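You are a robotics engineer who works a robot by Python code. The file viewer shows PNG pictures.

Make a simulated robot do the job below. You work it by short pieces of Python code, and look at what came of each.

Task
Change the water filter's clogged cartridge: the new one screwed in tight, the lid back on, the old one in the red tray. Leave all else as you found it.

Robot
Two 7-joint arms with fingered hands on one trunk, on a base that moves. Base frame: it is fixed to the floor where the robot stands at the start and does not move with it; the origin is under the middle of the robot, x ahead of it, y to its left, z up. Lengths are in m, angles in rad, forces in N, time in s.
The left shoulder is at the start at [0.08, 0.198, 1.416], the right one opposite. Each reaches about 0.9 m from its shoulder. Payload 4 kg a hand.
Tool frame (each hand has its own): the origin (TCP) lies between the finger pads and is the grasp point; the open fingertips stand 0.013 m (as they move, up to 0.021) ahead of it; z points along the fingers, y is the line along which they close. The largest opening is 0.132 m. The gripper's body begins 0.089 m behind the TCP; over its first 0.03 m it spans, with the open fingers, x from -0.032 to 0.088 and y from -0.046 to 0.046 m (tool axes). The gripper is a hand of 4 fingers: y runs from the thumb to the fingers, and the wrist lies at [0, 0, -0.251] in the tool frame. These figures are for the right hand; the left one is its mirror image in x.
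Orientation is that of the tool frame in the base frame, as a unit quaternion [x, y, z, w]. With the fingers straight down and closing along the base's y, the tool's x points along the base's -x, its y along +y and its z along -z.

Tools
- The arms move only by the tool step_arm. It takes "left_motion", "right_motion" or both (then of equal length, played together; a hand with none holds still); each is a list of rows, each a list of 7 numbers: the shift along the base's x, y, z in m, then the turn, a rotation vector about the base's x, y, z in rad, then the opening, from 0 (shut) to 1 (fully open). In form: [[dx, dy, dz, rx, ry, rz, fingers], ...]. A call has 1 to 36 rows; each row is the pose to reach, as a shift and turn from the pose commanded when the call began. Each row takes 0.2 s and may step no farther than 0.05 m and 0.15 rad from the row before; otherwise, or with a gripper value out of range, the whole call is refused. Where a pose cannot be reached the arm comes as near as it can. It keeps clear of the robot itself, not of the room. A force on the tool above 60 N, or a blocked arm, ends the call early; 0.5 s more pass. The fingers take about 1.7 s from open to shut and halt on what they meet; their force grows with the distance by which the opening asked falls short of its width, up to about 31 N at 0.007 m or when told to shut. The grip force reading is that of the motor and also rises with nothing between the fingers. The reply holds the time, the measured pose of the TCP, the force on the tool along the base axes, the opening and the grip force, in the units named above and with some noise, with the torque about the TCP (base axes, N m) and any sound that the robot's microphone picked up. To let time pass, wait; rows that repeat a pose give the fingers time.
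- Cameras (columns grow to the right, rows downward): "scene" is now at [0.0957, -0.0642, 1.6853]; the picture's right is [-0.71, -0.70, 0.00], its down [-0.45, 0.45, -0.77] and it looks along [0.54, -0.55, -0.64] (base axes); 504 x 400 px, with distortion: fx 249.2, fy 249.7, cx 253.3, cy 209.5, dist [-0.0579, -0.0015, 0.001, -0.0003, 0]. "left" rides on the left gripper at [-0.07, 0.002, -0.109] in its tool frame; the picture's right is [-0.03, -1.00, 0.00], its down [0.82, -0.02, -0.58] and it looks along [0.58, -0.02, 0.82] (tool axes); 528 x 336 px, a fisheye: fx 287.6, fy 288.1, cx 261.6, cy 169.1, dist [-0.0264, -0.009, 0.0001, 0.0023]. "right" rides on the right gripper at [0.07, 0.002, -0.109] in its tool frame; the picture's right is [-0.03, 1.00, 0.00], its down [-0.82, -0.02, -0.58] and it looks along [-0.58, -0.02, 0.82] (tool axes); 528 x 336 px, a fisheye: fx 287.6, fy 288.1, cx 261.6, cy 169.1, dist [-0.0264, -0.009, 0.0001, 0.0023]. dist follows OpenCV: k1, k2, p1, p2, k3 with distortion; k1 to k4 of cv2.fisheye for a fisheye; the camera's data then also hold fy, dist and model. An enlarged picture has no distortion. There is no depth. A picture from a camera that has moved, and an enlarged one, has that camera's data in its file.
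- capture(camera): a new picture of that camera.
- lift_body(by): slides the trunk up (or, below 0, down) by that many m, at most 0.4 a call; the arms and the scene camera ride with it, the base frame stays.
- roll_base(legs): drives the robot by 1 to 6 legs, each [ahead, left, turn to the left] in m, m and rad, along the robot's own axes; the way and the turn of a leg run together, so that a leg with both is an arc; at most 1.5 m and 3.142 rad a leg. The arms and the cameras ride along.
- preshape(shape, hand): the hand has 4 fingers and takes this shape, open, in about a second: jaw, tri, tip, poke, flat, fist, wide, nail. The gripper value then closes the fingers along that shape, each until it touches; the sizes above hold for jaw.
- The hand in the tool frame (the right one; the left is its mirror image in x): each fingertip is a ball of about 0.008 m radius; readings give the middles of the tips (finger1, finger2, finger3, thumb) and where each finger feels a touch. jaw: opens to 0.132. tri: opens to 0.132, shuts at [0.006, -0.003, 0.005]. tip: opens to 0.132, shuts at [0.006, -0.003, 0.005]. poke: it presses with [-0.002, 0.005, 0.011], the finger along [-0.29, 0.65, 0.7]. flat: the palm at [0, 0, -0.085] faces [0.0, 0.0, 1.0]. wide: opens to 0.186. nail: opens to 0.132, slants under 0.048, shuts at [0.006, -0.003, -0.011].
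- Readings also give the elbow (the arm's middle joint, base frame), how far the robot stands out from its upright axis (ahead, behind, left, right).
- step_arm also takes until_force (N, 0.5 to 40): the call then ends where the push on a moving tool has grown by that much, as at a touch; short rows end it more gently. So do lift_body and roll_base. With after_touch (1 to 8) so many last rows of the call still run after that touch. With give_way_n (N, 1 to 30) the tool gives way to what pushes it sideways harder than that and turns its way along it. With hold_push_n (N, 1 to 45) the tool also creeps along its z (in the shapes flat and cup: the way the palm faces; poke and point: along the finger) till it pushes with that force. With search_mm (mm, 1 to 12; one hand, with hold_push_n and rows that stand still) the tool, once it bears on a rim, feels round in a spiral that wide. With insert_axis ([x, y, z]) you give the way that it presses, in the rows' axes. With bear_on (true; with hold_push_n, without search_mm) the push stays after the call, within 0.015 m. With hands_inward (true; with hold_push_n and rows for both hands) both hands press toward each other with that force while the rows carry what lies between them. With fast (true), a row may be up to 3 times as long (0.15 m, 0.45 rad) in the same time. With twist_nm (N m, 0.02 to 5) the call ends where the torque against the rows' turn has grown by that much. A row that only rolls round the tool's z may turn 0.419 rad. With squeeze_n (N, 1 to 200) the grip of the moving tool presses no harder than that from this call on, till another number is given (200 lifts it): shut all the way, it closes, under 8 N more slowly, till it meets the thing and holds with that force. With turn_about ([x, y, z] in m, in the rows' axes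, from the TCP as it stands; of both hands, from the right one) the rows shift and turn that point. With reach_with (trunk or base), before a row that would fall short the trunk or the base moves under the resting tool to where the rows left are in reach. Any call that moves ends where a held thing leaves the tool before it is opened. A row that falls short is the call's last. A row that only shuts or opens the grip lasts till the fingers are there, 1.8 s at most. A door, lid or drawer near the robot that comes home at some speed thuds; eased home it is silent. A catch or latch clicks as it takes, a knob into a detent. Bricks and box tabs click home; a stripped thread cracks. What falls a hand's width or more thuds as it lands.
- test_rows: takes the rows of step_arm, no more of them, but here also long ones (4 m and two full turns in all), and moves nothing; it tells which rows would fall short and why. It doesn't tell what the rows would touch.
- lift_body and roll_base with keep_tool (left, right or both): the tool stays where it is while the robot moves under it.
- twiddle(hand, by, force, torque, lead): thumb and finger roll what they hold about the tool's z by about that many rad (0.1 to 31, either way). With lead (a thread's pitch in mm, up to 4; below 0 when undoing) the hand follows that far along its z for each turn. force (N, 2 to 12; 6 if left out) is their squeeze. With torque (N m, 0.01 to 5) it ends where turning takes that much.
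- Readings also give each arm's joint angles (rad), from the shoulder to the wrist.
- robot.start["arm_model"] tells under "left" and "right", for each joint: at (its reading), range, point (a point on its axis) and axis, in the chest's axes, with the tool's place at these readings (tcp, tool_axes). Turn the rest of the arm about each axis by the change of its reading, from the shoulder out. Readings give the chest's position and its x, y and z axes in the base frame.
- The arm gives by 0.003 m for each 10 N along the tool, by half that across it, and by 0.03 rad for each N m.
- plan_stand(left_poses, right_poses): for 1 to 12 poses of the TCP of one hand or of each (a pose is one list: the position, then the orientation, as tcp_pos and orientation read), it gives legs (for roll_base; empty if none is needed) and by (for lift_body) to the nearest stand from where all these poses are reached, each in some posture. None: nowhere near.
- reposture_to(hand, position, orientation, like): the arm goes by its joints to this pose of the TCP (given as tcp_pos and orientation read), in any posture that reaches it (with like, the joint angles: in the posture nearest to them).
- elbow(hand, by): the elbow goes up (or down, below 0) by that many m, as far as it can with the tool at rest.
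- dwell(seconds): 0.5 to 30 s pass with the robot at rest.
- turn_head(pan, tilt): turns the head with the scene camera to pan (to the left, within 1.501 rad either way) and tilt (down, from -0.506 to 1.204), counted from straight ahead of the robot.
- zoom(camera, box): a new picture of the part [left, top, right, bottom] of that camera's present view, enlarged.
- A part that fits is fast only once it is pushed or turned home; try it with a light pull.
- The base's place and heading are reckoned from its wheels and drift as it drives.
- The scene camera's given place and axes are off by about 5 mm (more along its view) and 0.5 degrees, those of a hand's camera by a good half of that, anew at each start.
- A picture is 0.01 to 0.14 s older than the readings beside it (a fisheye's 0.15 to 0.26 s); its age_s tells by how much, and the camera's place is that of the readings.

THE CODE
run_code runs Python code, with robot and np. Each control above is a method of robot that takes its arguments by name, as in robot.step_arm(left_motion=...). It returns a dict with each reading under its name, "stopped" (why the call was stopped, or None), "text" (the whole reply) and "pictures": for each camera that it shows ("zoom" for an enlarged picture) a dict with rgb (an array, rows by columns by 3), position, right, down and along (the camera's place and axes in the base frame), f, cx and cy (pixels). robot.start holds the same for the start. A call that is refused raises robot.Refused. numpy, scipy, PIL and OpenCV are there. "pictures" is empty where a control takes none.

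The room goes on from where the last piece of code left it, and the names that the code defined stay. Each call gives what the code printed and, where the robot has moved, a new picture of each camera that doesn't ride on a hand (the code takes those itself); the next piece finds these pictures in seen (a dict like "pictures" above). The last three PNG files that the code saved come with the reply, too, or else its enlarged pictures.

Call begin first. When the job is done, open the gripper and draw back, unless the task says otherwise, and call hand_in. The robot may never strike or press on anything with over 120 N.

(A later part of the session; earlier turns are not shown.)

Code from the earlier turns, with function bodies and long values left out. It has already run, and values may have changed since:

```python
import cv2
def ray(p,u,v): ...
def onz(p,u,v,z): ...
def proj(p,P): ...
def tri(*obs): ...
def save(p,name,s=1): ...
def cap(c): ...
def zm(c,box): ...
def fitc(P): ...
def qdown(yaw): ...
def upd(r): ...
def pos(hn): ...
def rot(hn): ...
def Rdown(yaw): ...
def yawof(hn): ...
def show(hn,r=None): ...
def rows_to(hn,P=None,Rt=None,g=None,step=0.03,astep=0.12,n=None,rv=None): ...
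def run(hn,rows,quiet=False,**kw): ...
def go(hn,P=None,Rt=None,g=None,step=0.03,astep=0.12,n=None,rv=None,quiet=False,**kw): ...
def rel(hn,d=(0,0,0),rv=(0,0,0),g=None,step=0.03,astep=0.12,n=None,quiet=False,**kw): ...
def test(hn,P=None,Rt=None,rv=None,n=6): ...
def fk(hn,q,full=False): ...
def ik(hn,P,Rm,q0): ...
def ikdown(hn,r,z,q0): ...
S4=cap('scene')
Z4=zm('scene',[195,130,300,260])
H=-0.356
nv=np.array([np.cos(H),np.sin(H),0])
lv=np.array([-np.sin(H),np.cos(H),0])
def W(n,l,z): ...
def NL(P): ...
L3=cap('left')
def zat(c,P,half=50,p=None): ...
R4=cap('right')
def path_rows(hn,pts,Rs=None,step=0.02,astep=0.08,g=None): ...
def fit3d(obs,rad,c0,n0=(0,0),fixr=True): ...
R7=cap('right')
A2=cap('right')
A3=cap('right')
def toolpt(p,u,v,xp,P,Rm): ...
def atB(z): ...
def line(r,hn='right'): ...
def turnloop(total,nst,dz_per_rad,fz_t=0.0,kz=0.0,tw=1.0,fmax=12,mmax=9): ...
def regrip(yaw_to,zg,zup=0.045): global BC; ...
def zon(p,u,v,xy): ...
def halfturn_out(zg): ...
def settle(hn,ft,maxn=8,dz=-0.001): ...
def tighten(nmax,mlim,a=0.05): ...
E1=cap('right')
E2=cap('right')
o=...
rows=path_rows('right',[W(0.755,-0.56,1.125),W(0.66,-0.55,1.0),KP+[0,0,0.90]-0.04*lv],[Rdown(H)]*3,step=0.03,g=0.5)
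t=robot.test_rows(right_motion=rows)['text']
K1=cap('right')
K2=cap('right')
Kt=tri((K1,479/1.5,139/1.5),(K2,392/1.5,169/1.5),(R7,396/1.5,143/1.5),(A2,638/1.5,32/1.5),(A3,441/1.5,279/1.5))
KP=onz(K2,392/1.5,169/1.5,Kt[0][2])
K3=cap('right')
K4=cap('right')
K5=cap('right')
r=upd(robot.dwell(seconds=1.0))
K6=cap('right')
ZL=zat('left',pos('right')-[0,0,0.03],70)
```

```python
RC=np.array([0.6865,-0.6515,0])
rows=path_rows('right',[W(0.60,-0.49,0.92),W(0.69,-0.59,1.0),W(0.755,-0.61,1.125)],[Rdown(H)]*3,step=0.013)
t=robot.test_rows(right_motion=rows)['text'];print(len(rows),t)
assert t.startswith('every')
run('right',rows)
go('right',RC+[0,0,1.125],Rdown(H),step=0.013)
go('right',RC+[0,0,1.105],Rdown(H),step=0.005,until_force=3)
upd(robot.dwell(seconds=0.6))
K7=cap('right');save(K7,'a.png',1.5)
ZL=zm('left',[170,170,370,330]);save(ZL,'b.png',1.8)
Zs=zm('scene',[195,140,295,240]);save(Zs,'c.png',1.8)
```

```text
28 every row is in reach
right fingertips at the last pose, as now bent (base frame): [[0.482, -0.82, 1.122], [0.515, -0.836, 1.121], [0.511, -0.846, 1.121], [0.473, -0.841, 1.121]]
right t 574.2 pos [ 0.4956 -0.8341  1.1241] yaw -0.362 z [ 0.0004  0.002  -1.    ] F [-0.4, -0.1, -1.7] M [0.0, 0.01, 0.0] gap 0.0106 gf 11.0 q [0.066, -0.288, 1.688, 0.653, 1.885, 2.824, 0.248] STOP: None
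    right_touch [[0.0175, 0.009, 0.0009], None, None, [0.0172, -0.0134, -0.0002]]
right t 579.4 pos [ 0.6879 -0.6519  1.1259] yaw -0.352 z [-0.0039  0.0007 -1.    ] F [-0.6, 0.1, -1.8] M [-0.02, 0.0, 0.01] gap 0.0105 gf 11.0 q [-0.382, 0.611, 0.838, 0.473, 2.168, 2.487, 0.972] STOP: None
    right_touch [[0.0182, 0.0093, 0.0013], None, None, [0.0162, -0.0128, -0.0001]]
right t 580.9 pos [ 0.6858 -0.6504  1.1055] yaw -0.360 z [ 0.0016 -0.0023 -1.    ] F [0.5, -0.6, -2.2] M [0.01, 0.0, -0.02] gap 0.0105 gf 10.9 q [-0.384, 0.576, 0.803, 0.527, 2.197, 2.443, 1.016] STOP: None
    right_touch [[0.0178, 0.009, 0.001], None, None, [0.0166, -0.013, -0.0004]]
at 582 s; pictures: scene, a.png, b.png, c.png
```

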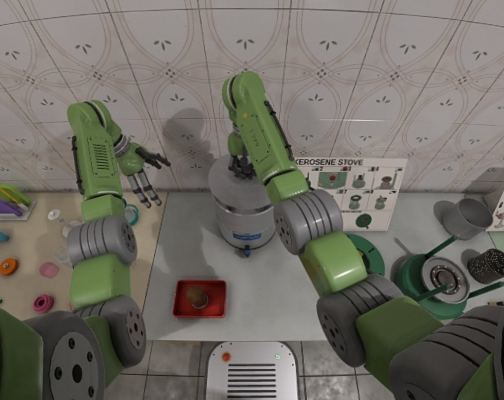

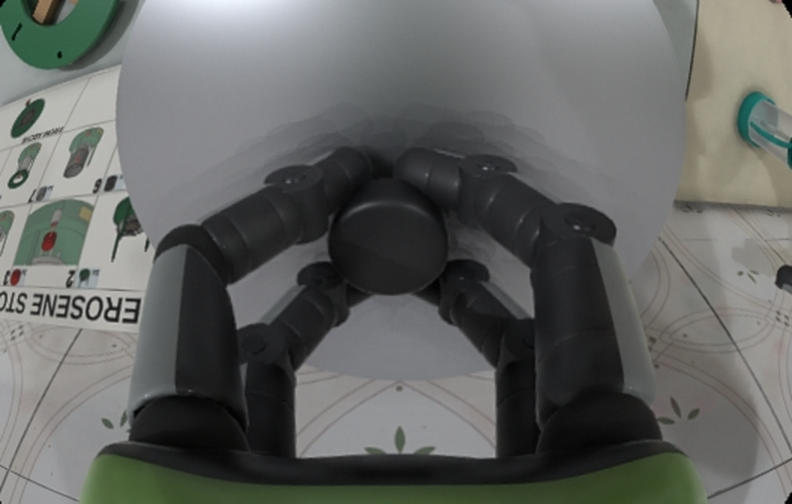

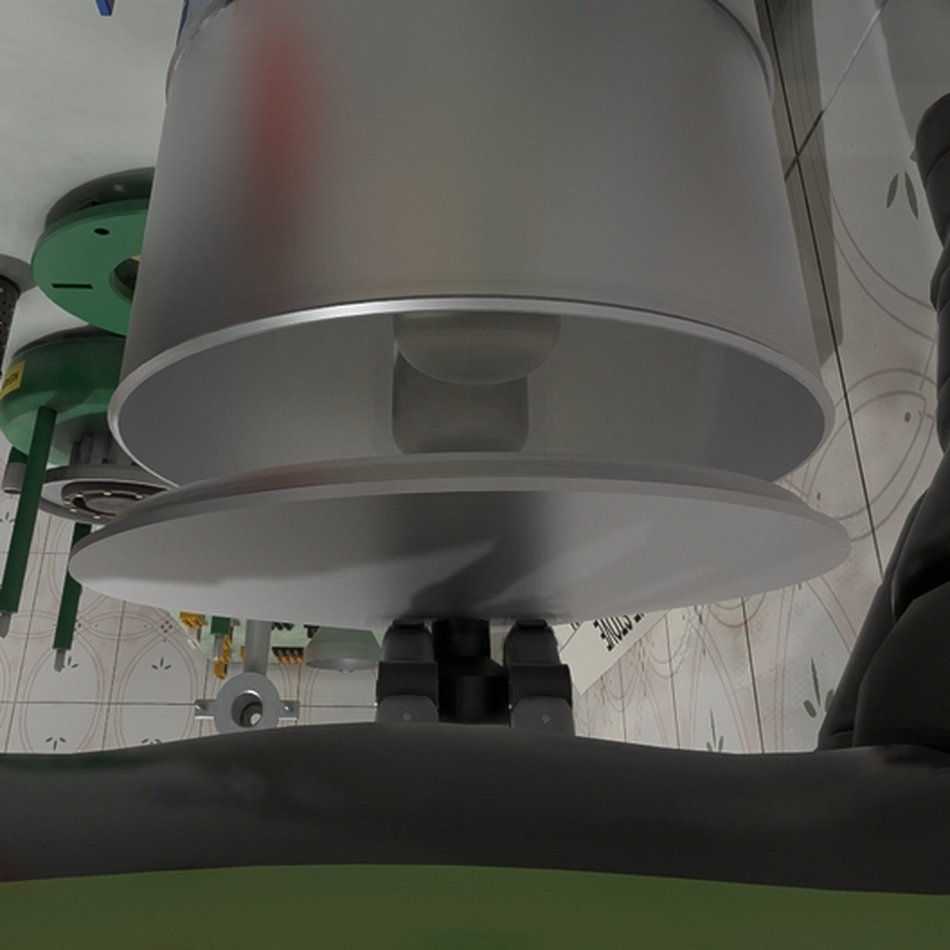

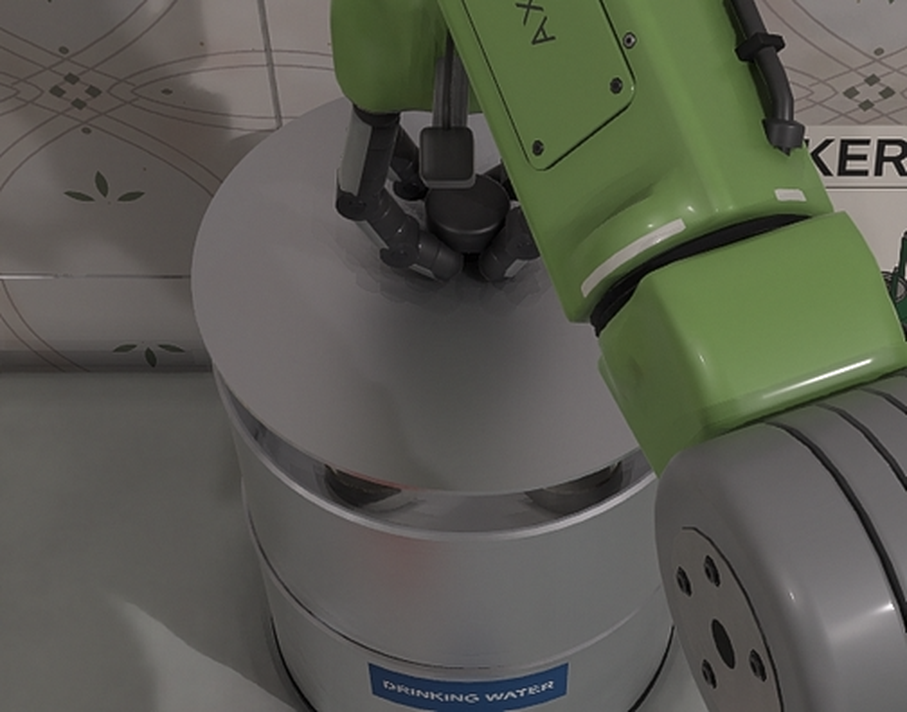

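```python
lidL=[(ZL,u/1.8,v/1.8) for u,v in [(71,568),(130,535),(250,508),(400,493),(520,490),(680,499),(800,523),(850,550),(800,583),(680,610),(250,612),(130,593)]]
lidS=[(Zs,u/1.8,v/1.8) for u,v in [(330,102),(250,155),(205,220),(191,285),(212,365),(280,440),(380,483),(480,493),(570,480),(630,455)]]
lidR=[(K7,u/1.5,v/1.5) for u,v in [(116,110),(125,50),(143,3),(125,185),(150,245),(320,367),(400,378),(480,369),(686,110),(678,55),(657,3),(678,185),(655,245)]]
rimL=[(ZL,u/1.8,v/1.8) for u,v in [(108,420),(150,367),(250,330),(400,308),(520,306),(680,328),(790,372),(835,418),(805,470),(140,473)]]
rimS=[(Zs,u/1.8,v/1.8) for u,v in [(222,395),(260,460),(340,515),(460,539),(570,523),(640,490)]]
for nm,o,r0,z in [('lid LS',lidL+lidS,0.1155,1.07),('lid LSR',lidL+lidS+lidR,0.1155,1.07),('rim LS',rimL+rimS,0.1145,1.037)]:
    c,nn,rr,err=fit3d(o,r0,RC+[0,0,z],fixr=False);print(nm,NL(c),NL(nn),rr,err)
print('tcp',NL(pos('right')),'RC',NL(RC))
R4e=[(R4,u/1.5,v/1.5) for u,v in [(122,110),(135,50),(157,3),(130,200),(155,255),(290,360),(390,382),(490,363),(662,130),(650,60),(630,10),(655,200)]]
for o in (lidR,R4e):
    c,nn,rr,err=fit3d(o,0.1155,o[0][0]['position']+[0.07,0,-0.14]);print(NL(c),NL(nn),err)
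```

```text
lid LS [ 0.8648 -0.3616  1.0785] [ 0.0149 -0.0598  0.9981] 0.11437795662622698 0.006723778240809164
lid LSR [ 0.8658 -0.3676  1.0772] [ 0.016  -0.0557  0.9983] 0.1148609196107039 0.007016486468401431
rim LS [ 0.8663 -0.3651  1.0406] [-0.0024 -0.0041  1.    ] 0.11423784735195171 0.002265433419079463
tcp [ 0.8698 -0.3712  1.1051] RC [ 0.8705 -0.3714  0.    ]
[ 0.8714 -0.3684  1.0746] [ 0.0541 -0.0295  0.9981] 0.0008307509130080493
[ 0.8757 -0.3733  1.0395] [ 0.0133 -0.0153  0.9998] 0.0016512413055780328
at 582 s; pictures: none, as the robot has not moved
```

```python
rel('right',0.002*nv-0.0028*lv+[0,0,-0.016],rv=-0.045*nv-0.025*lv,n=6,until_force=3)
upd(robot.dwell(seconds=0.6))
K8=cap('right');save(K8,'a.png',1.5)
ZL=zm('left',[170,170,370,330]);save(ZL,'b.png',1.8)
Zs=zm('scene',[195,140,295,240]);save(Zs,'c.png',1.8)
```

```text
right t 583.2 pos [ 0.687  -0.6543  1.0899] yaw -0.363 z [ 0.0094 -0.0485 -0.9988] F [-0.1, 1.7, -1.9] M [-0.01, 0.02, 0.01] gap 0.0105 gf 10.7 q [-0.396, 0.56, 0.764, 0.559, 2.19, 2.388, 1.054] STOP: None
    right_touch [[0.0176, 0.009, 0.0003], None, None, [0.0175, -0.013, 0.0003]]
at 584 s; pictures: scene, a.png, b.png, c.png
```

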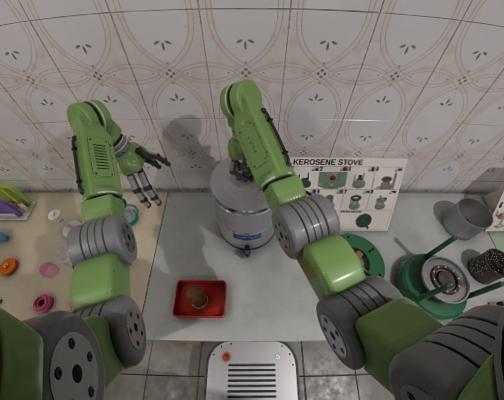

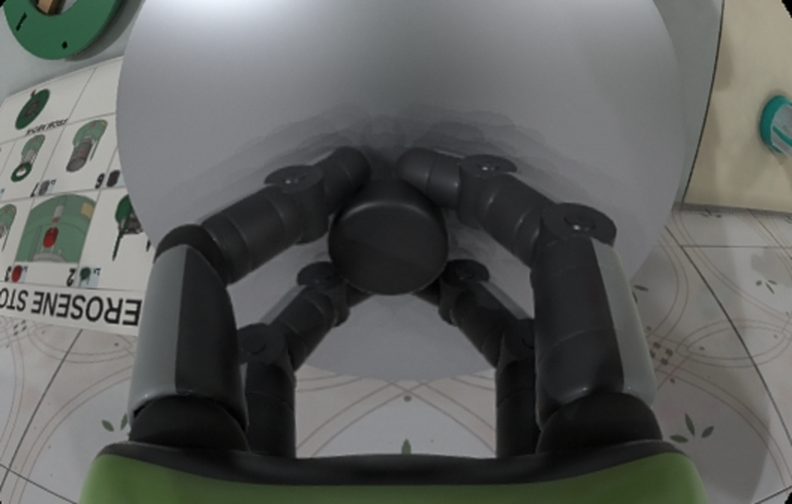

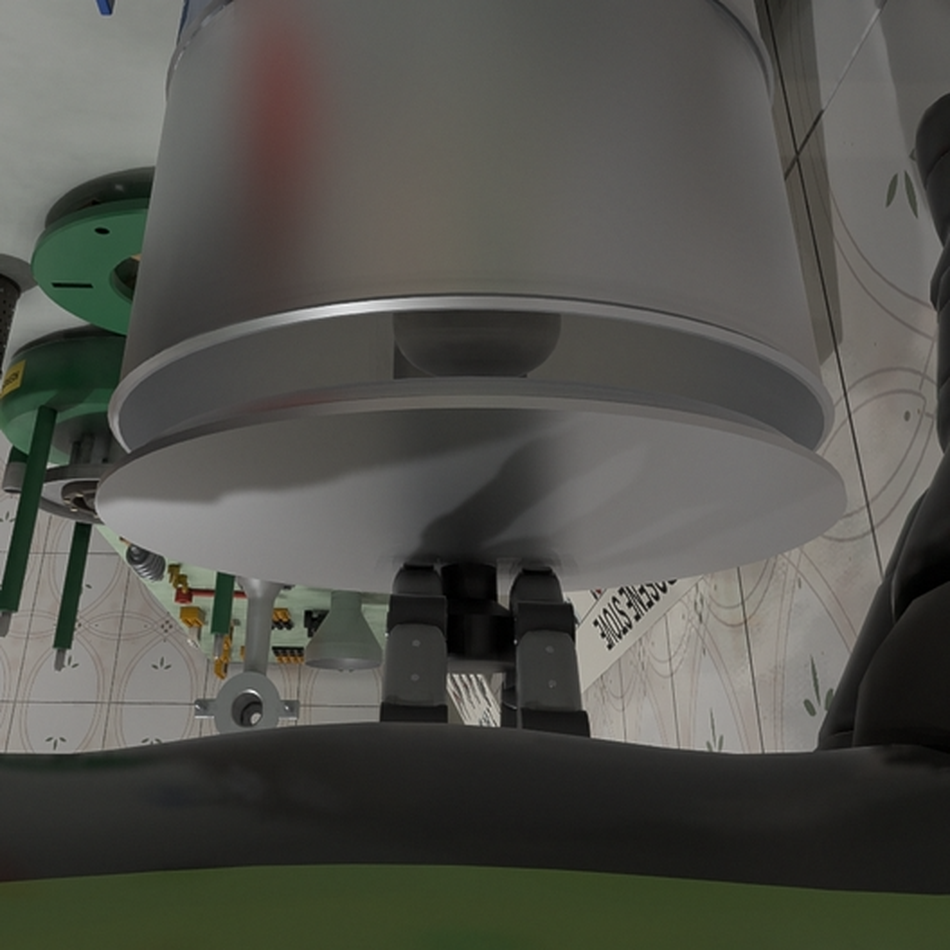

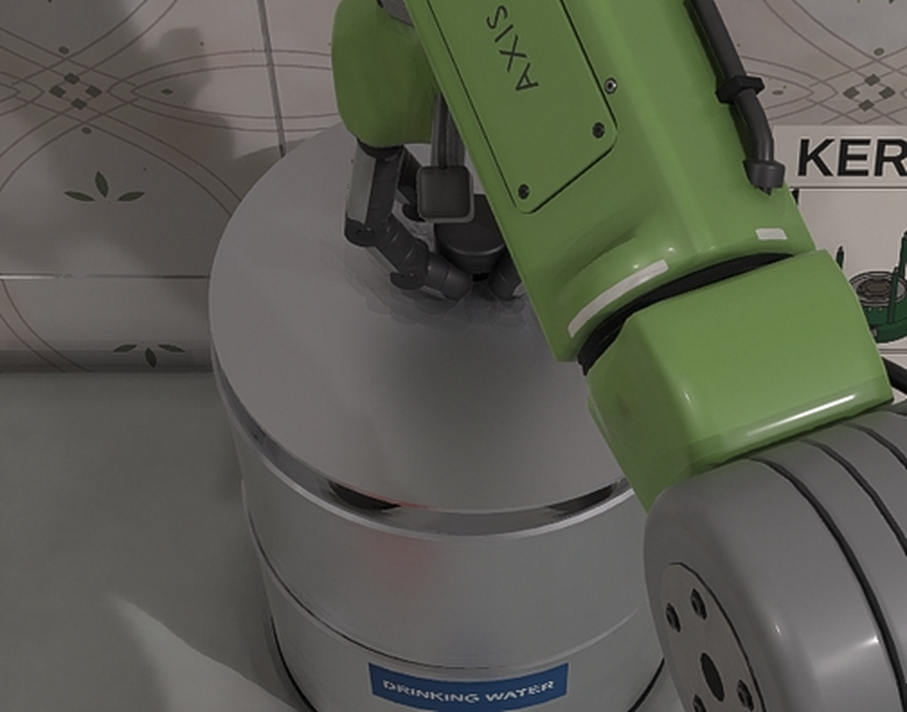

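```python
r=rel('right',[0,0,-0.022],n=18,until_force=3)
r=upd(robot.dwell(seconds=0.5));print(pos('right'),r['right_mean force'],r['right_moment'])
if r['right_mean force'][2]<0: settle('right',0.0,maxn=5)
ZL=zm('left',[170,170,370,330]);save(ZL,'b.png',1.8)
Zs=zm('scene',[195,140,295,240]);save(Zs,'c.png',1.8)
```

```text
right t 587.6 pos [ 0.6875 -0.6538  1.0743] yaw -0.361 z [ 0.0088 -0.0524 -0.9986] F [1.4, 2.1, -0.7] M [-0.07, 0.04, 0.01] gap 0.0106 gf 10.9 q [-0.4, 0.557, 0.721, 0.581, 2.217, 2.346, 1.086] STOP: stopped in row 16 (right hand): the force on the tool changed by as much as was asked; the commanded pose now lies on the row's line, as far along as the tool got
    right_touch [[0.0178, 0.0089, 0.0016], None, None, [0.0179, -0.0119, 0.0011]]
[ 0.6875 -0.6538  1.0743] [1.71, 1.53, -1.38] [-0.04, 0.01, 0.01]
[ 0.6875 -0.6538  1.0743] [1.12, 1.77, -0.89] [-0.05, 0.01, -0.01]
[ 0.6869 -0.6544  1.0727] [1.64, 2.21, -0.61] [-0.12, 0.07, -0.01]
[ 0.6863 -0.6544  1.0718] [3.13, 3.6, 0.21] [-0.15, 0.1, -0.01]
at 591 s; pictures: scene, b.png, c.png
```

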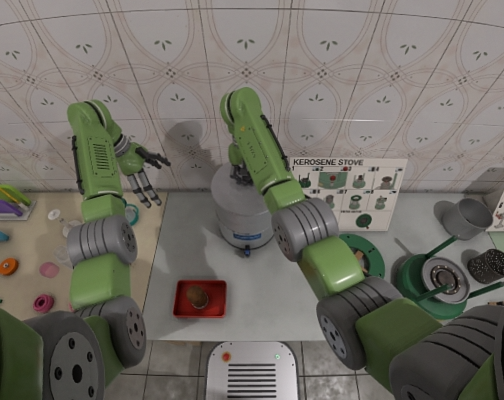

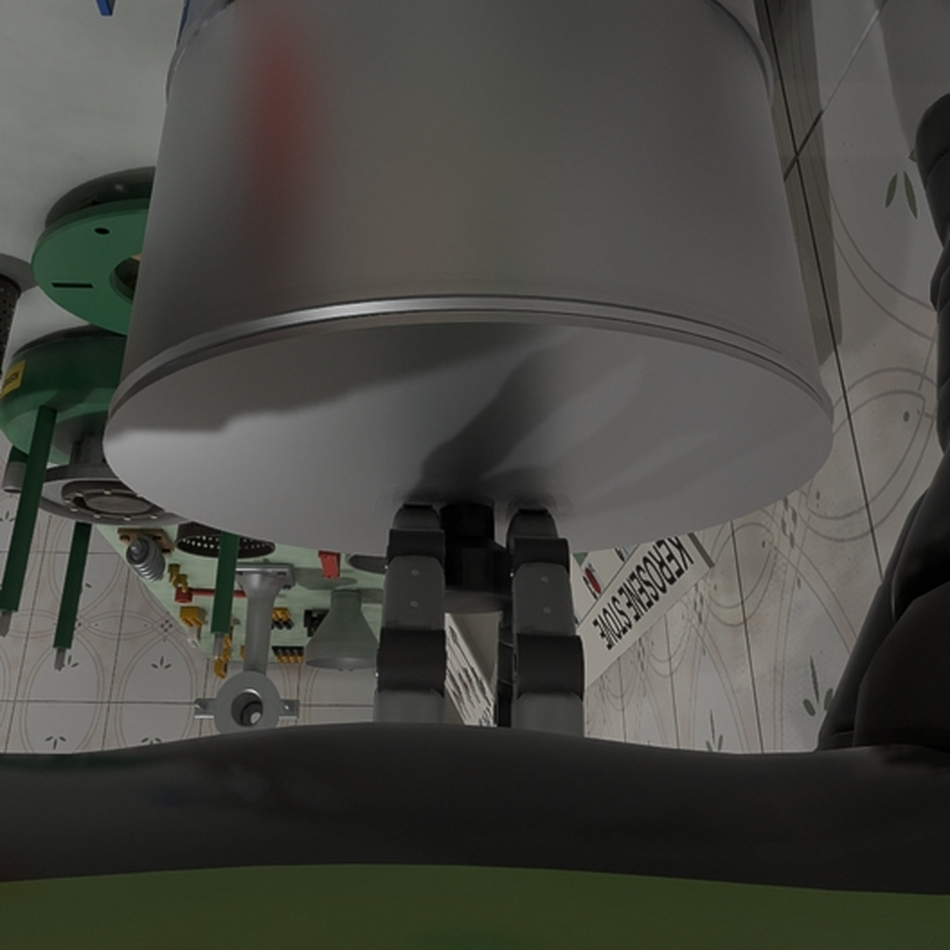

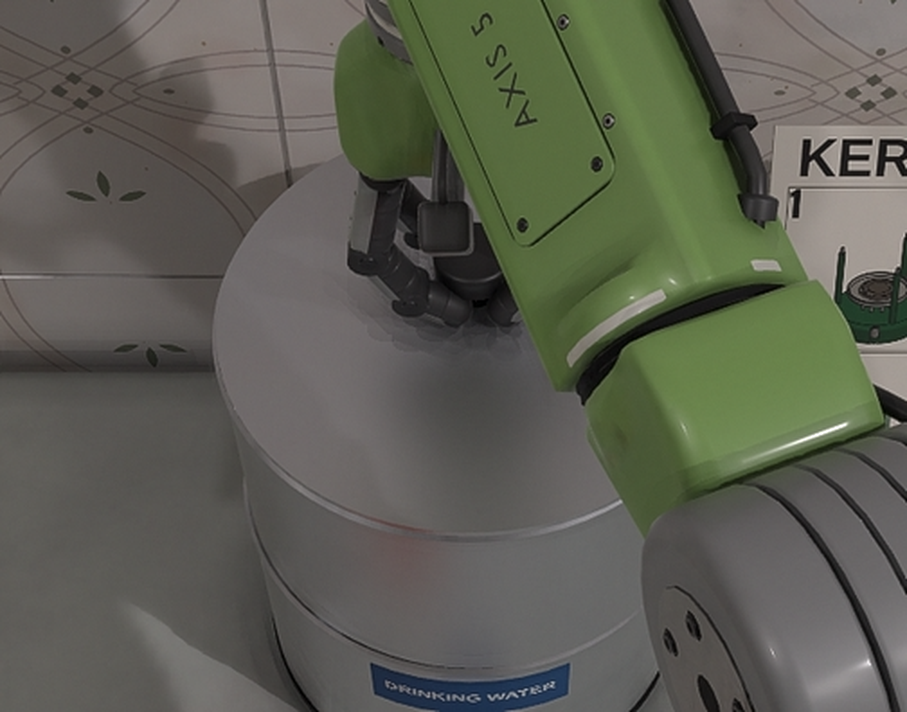

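```python
rel('right',[0.001,0.0012,0],n=2)
run('right',[[0,0,0,0,0,0,0.15],[0,0,0.001,0,0,0,0.25],[0,0,0.003,0,0,0,0.4]])
go('right',RC+[0,0,1.125],Rdown(H),step=0.008,g=0.5)
F1=cap('right');save(F1,'a.png',1.5)
ZL=zm('left',[170,170,370,330]);save(ZL,'b.png',1.8)
ZK=zat('left',[0.689,-0.651,1.07],45)
im=ZK['rgb'].copy()
for z in np.arange(1.03,1.11,0.01):
    u,v=proj(ZK,[0.689,-0.651,z])[0];cv2.circle(im,(int(u),int(v)),2,(255,0,0),-1);cv2.putText(im,'%.2f'%z,(int(u)+90,int(v)),0,0.4,(255,255,0))
save(im,'c.png',1.5)
```

```text
right t 591.4 pos [ 0.6873 -0.6538  1.0712] yaw -0.361 z [ 0.0048 -0.0517 -0.9987] F [0.6, 2.5, 0.6] M [-0.14, -0.01, -0.02] gap 0.0107 gf 11.0 q [-0.401, 0.565, 0.707, 0.579, 2.222, 2.337, 1.094] STOP: None
    right_touch [[0.0184, 0.0093, 0.0006], None, None, [0.0179, -0.0128, 0.0024]]
right t 593.1 pos [ 0.6873 -0.6527  1.0727] yaw -0.360 z [ 0.0118 -0.0468 -0.9988] F [0.2, -0.3, 0.0] M [-0.04, -0.03, -0.03] gap 0.0532 gf 0.2 q [-0.4, 0.56, 0.716, 0.583, 2.22, 2.344, 1.089] STOP: None
right t 595.0 pos [ 0.6879 -0.6521  1.1261] yaw -0.358 z [-0.0034 -0.0075 -1.    ] F [0.4, 0.3, 1.0] M [-0.01, 0.04, 0.02] gap 0.0655 gf 0.1 q [-0.384, 0.613, 0.822, 0.492, 2.15, 2.499, 0.97] STOP: None
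at 595 s; pictures: scene, a.png, b.png, c.png
```

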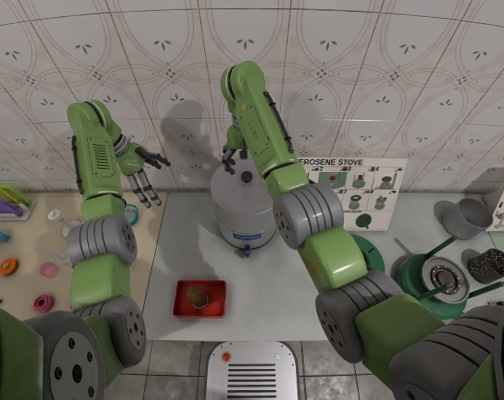

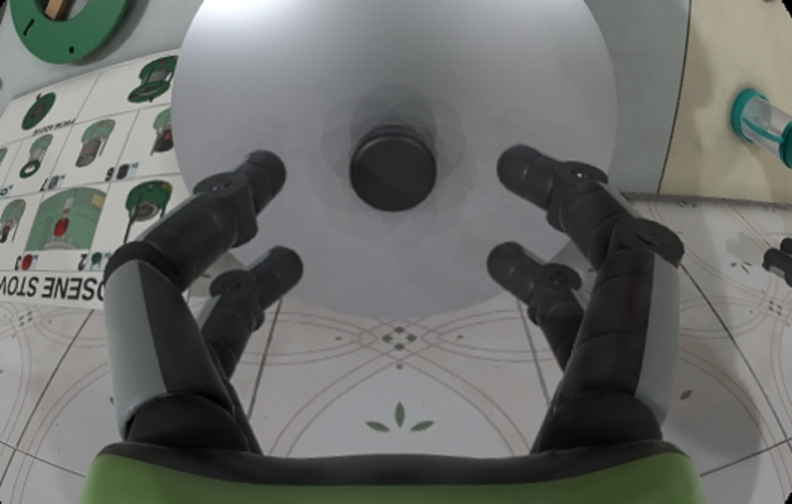

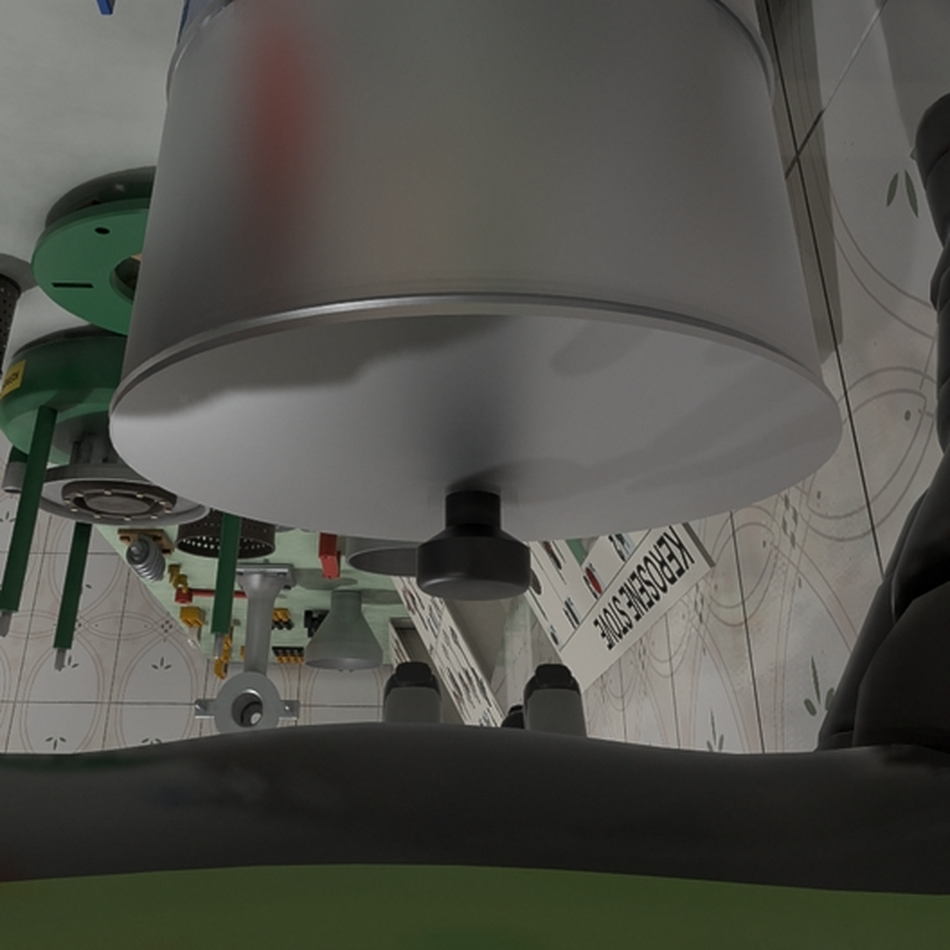

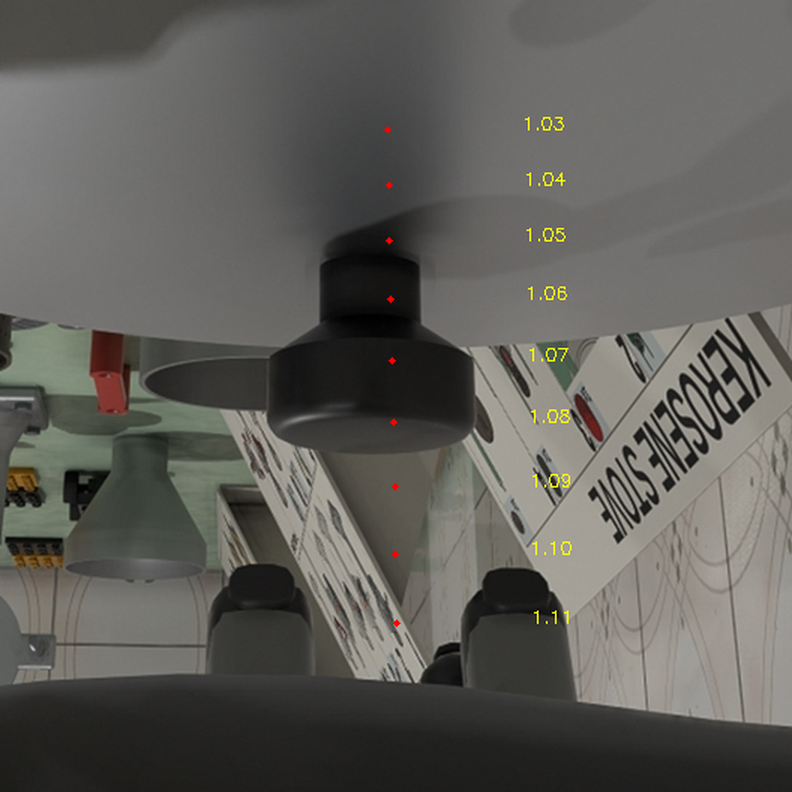

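```python
go('right',W(0.85,-0.55,1.19),Rdown(H),g=1.0)
go('right',W(0.80,-0.78,1.19),Rdown(H))
L9=cap('left')
save(np.hstack([L3['rgb'][50:320,160:380],L9['rgb'][50:320,160:380]]),'a.png',3)
Z9=zm('scene',[195,130,300,260])
save(np.hstack([Z4['rgb'][:,100:400],Z9['rgb'][:,100:400]]),'b.png',2.2)
print(L3['position'],L9['position'],Z4['position'],Z9['position'])
```

```text
right t 596.8 pos [ 0.6029 -0.812   1.1911] yaw -0.356 z [ 0.003   0.0056 -1.    ] F [-0.4, -0.6, 0.0] M [0.01, 0.03, 0.0] gap 0.1322 gf 0.1 q [-0.061, 0.33, 1.447, 0.241, 1.997, 2.7, 0.483] STOP: None
right t 599.6 pos [ 0.4787 -1.0094  1.188 ] yaw -0.356 z [ 0.  0. -1.] F [0.5, 0.3, 0.5] M [0.03, 0.01, -0.02] gap 0.1322 gf 0.0 q [0.407, 0.298, 1.511, 0.208, 1.986, 2.705, 0.009] STOP: None
[ 0.7976 -0.2928  1.1488] [ 0.7962 -0.294   1.1539] [ 0.211  -0.4897  1.6748] [ 0.2112 -0.4897  1.6719]
at 600 s; pictures: scene, a.png, b.png
```

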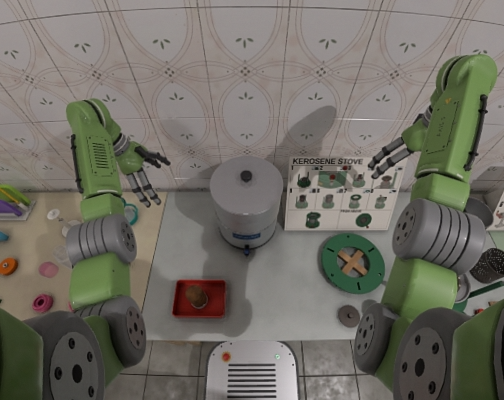

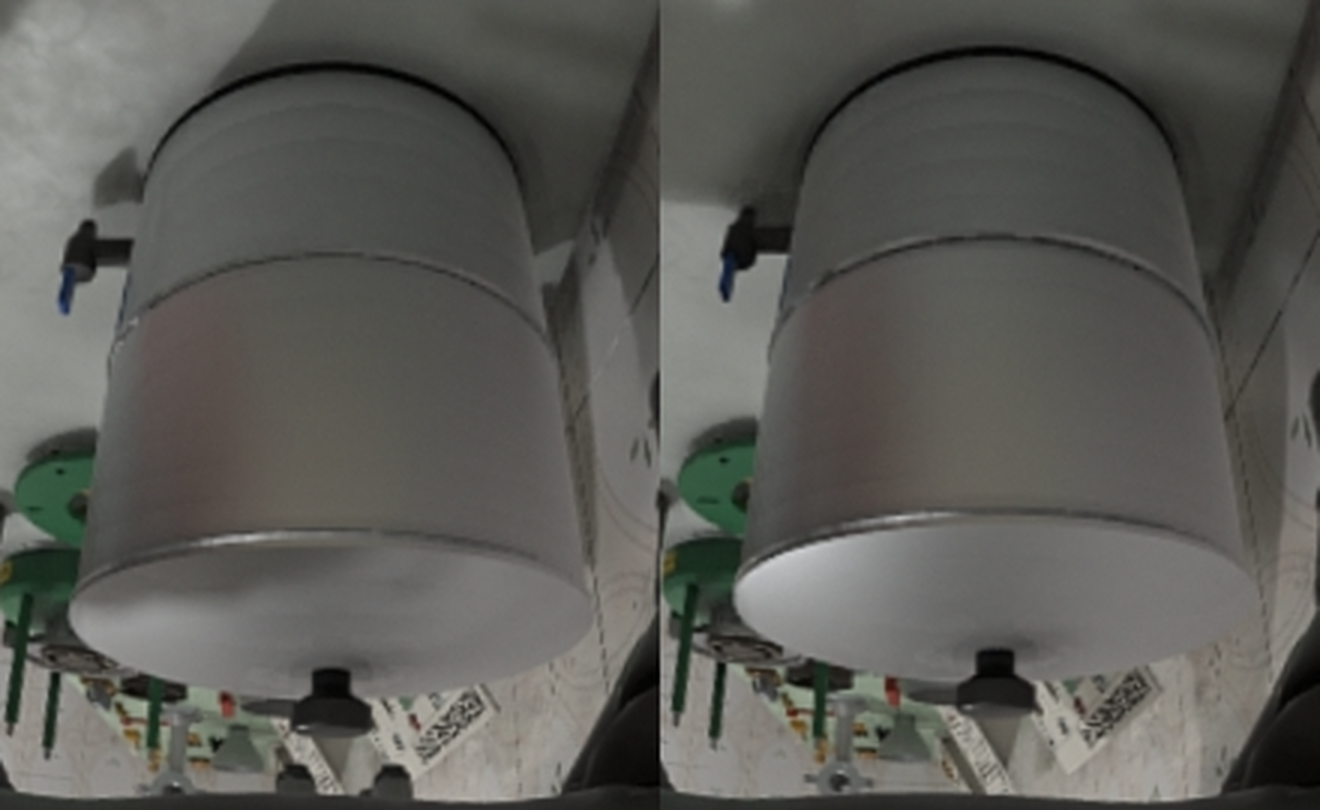

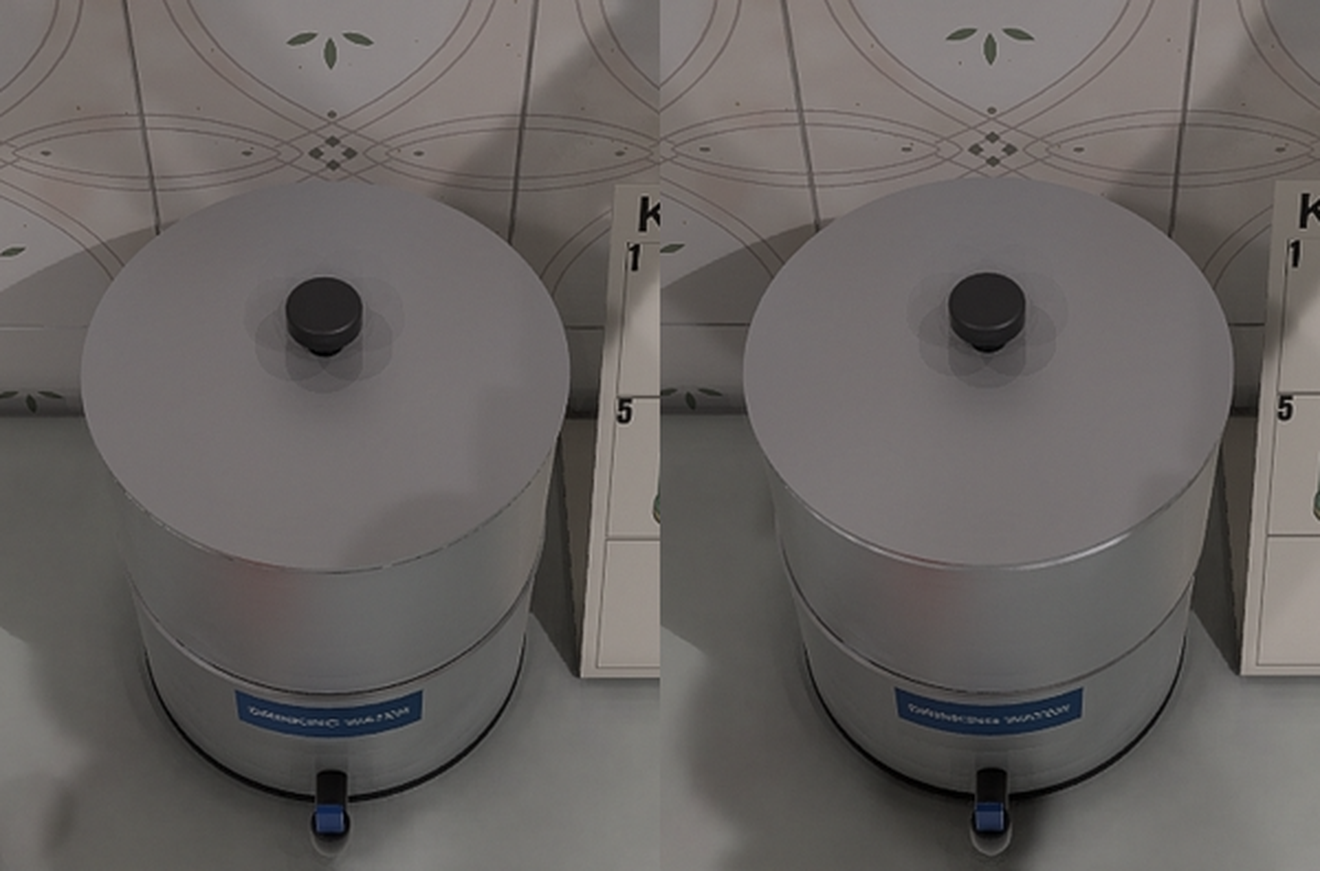

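```python
test('left',W(0.80,0.03,1.19),Rdown(H+np.pi/2))
go('left',W(0.80,0.03,1.19),Rdown(H+np.pi/2),g=1.0)
upd(robot.dwell(seconds=2))
S9=cap('scene');save(np.vstack([S4['rgb'][120:360],S9['rgb'][120:360]]),'a.png',2.2)
save(zm('scene',[160,255,245,335]),'b.png',1.3)
```

```text
every row is in reach
left fingertips at the last pose, as now bent (base frame): [[0.697, -0.207, 1.187], [0.685, -0.241, 1.187], [0.824, -0.292, 1.188], [0.836, -0.259, 1.188]]
left t 602.2 pos [ 0.76   -0.2504  1.1942] yaw 1.213 z [ 0.0034 -0.0049 -1.    ] F [-0.3, -0.6, 0.4] M [0.01, 0.02, -0.02] gap 0.132 gf 0.0 q [0.454, 0.339, 1.449, 0.236, 1.99, 2.714, -1.611] STOP: None
at 604 s; pictures: scene, a.png, b.png
```

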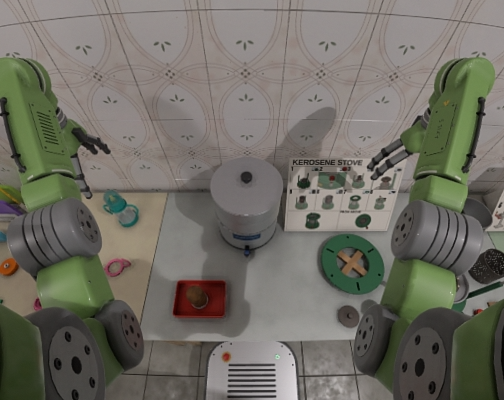

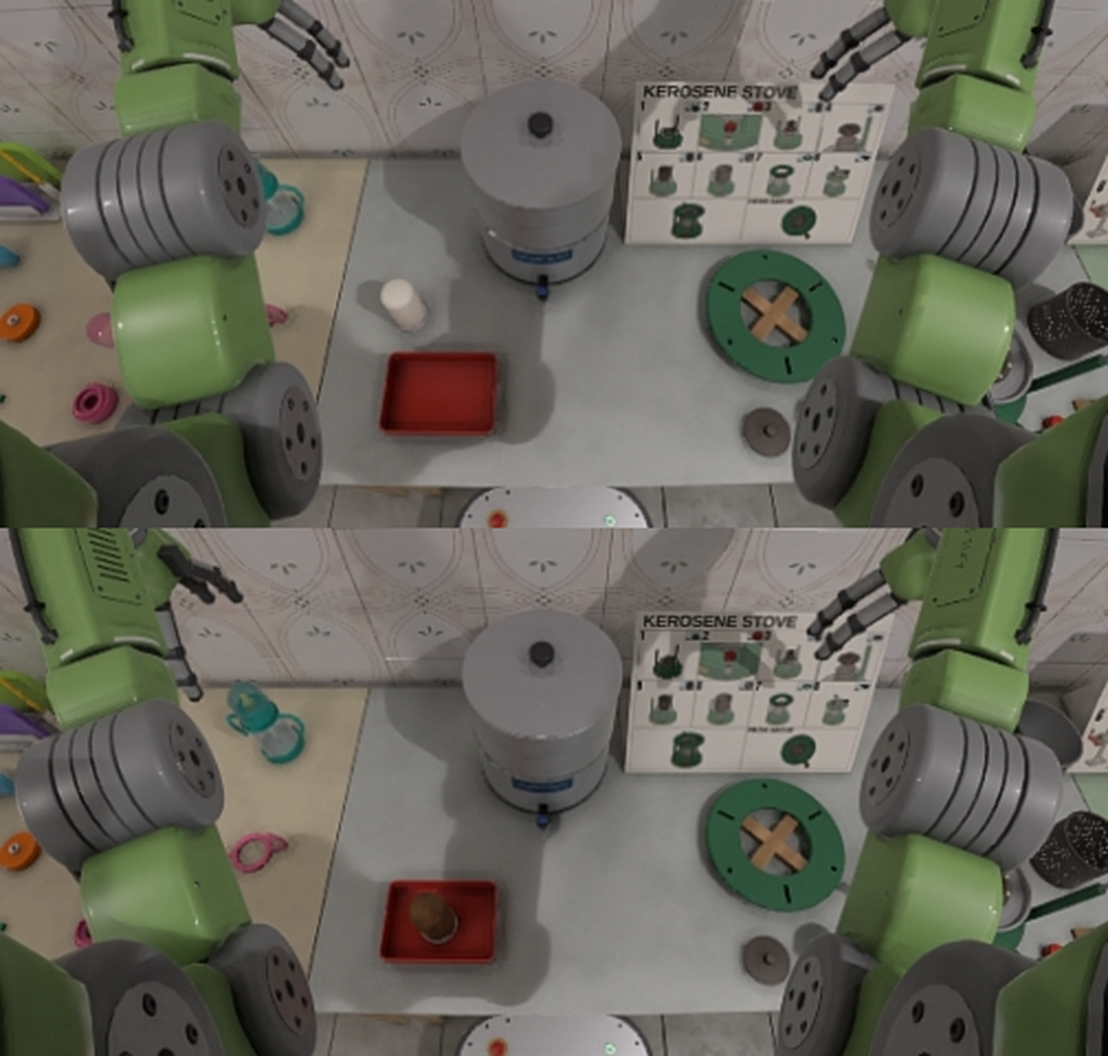

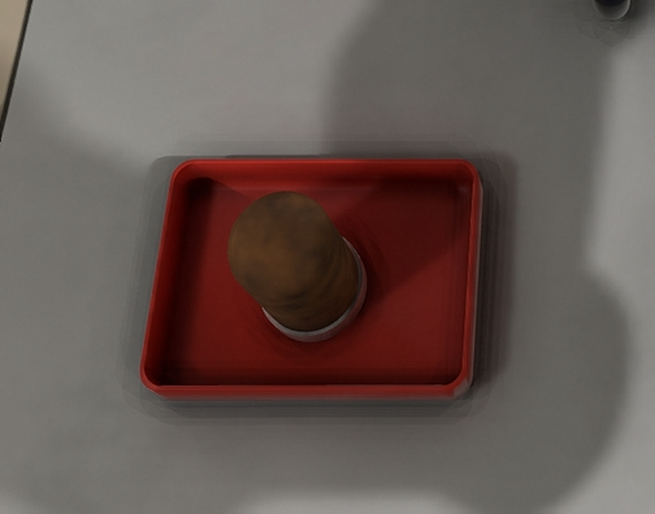

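Request:
hand_in()

```text
Handed in.
```

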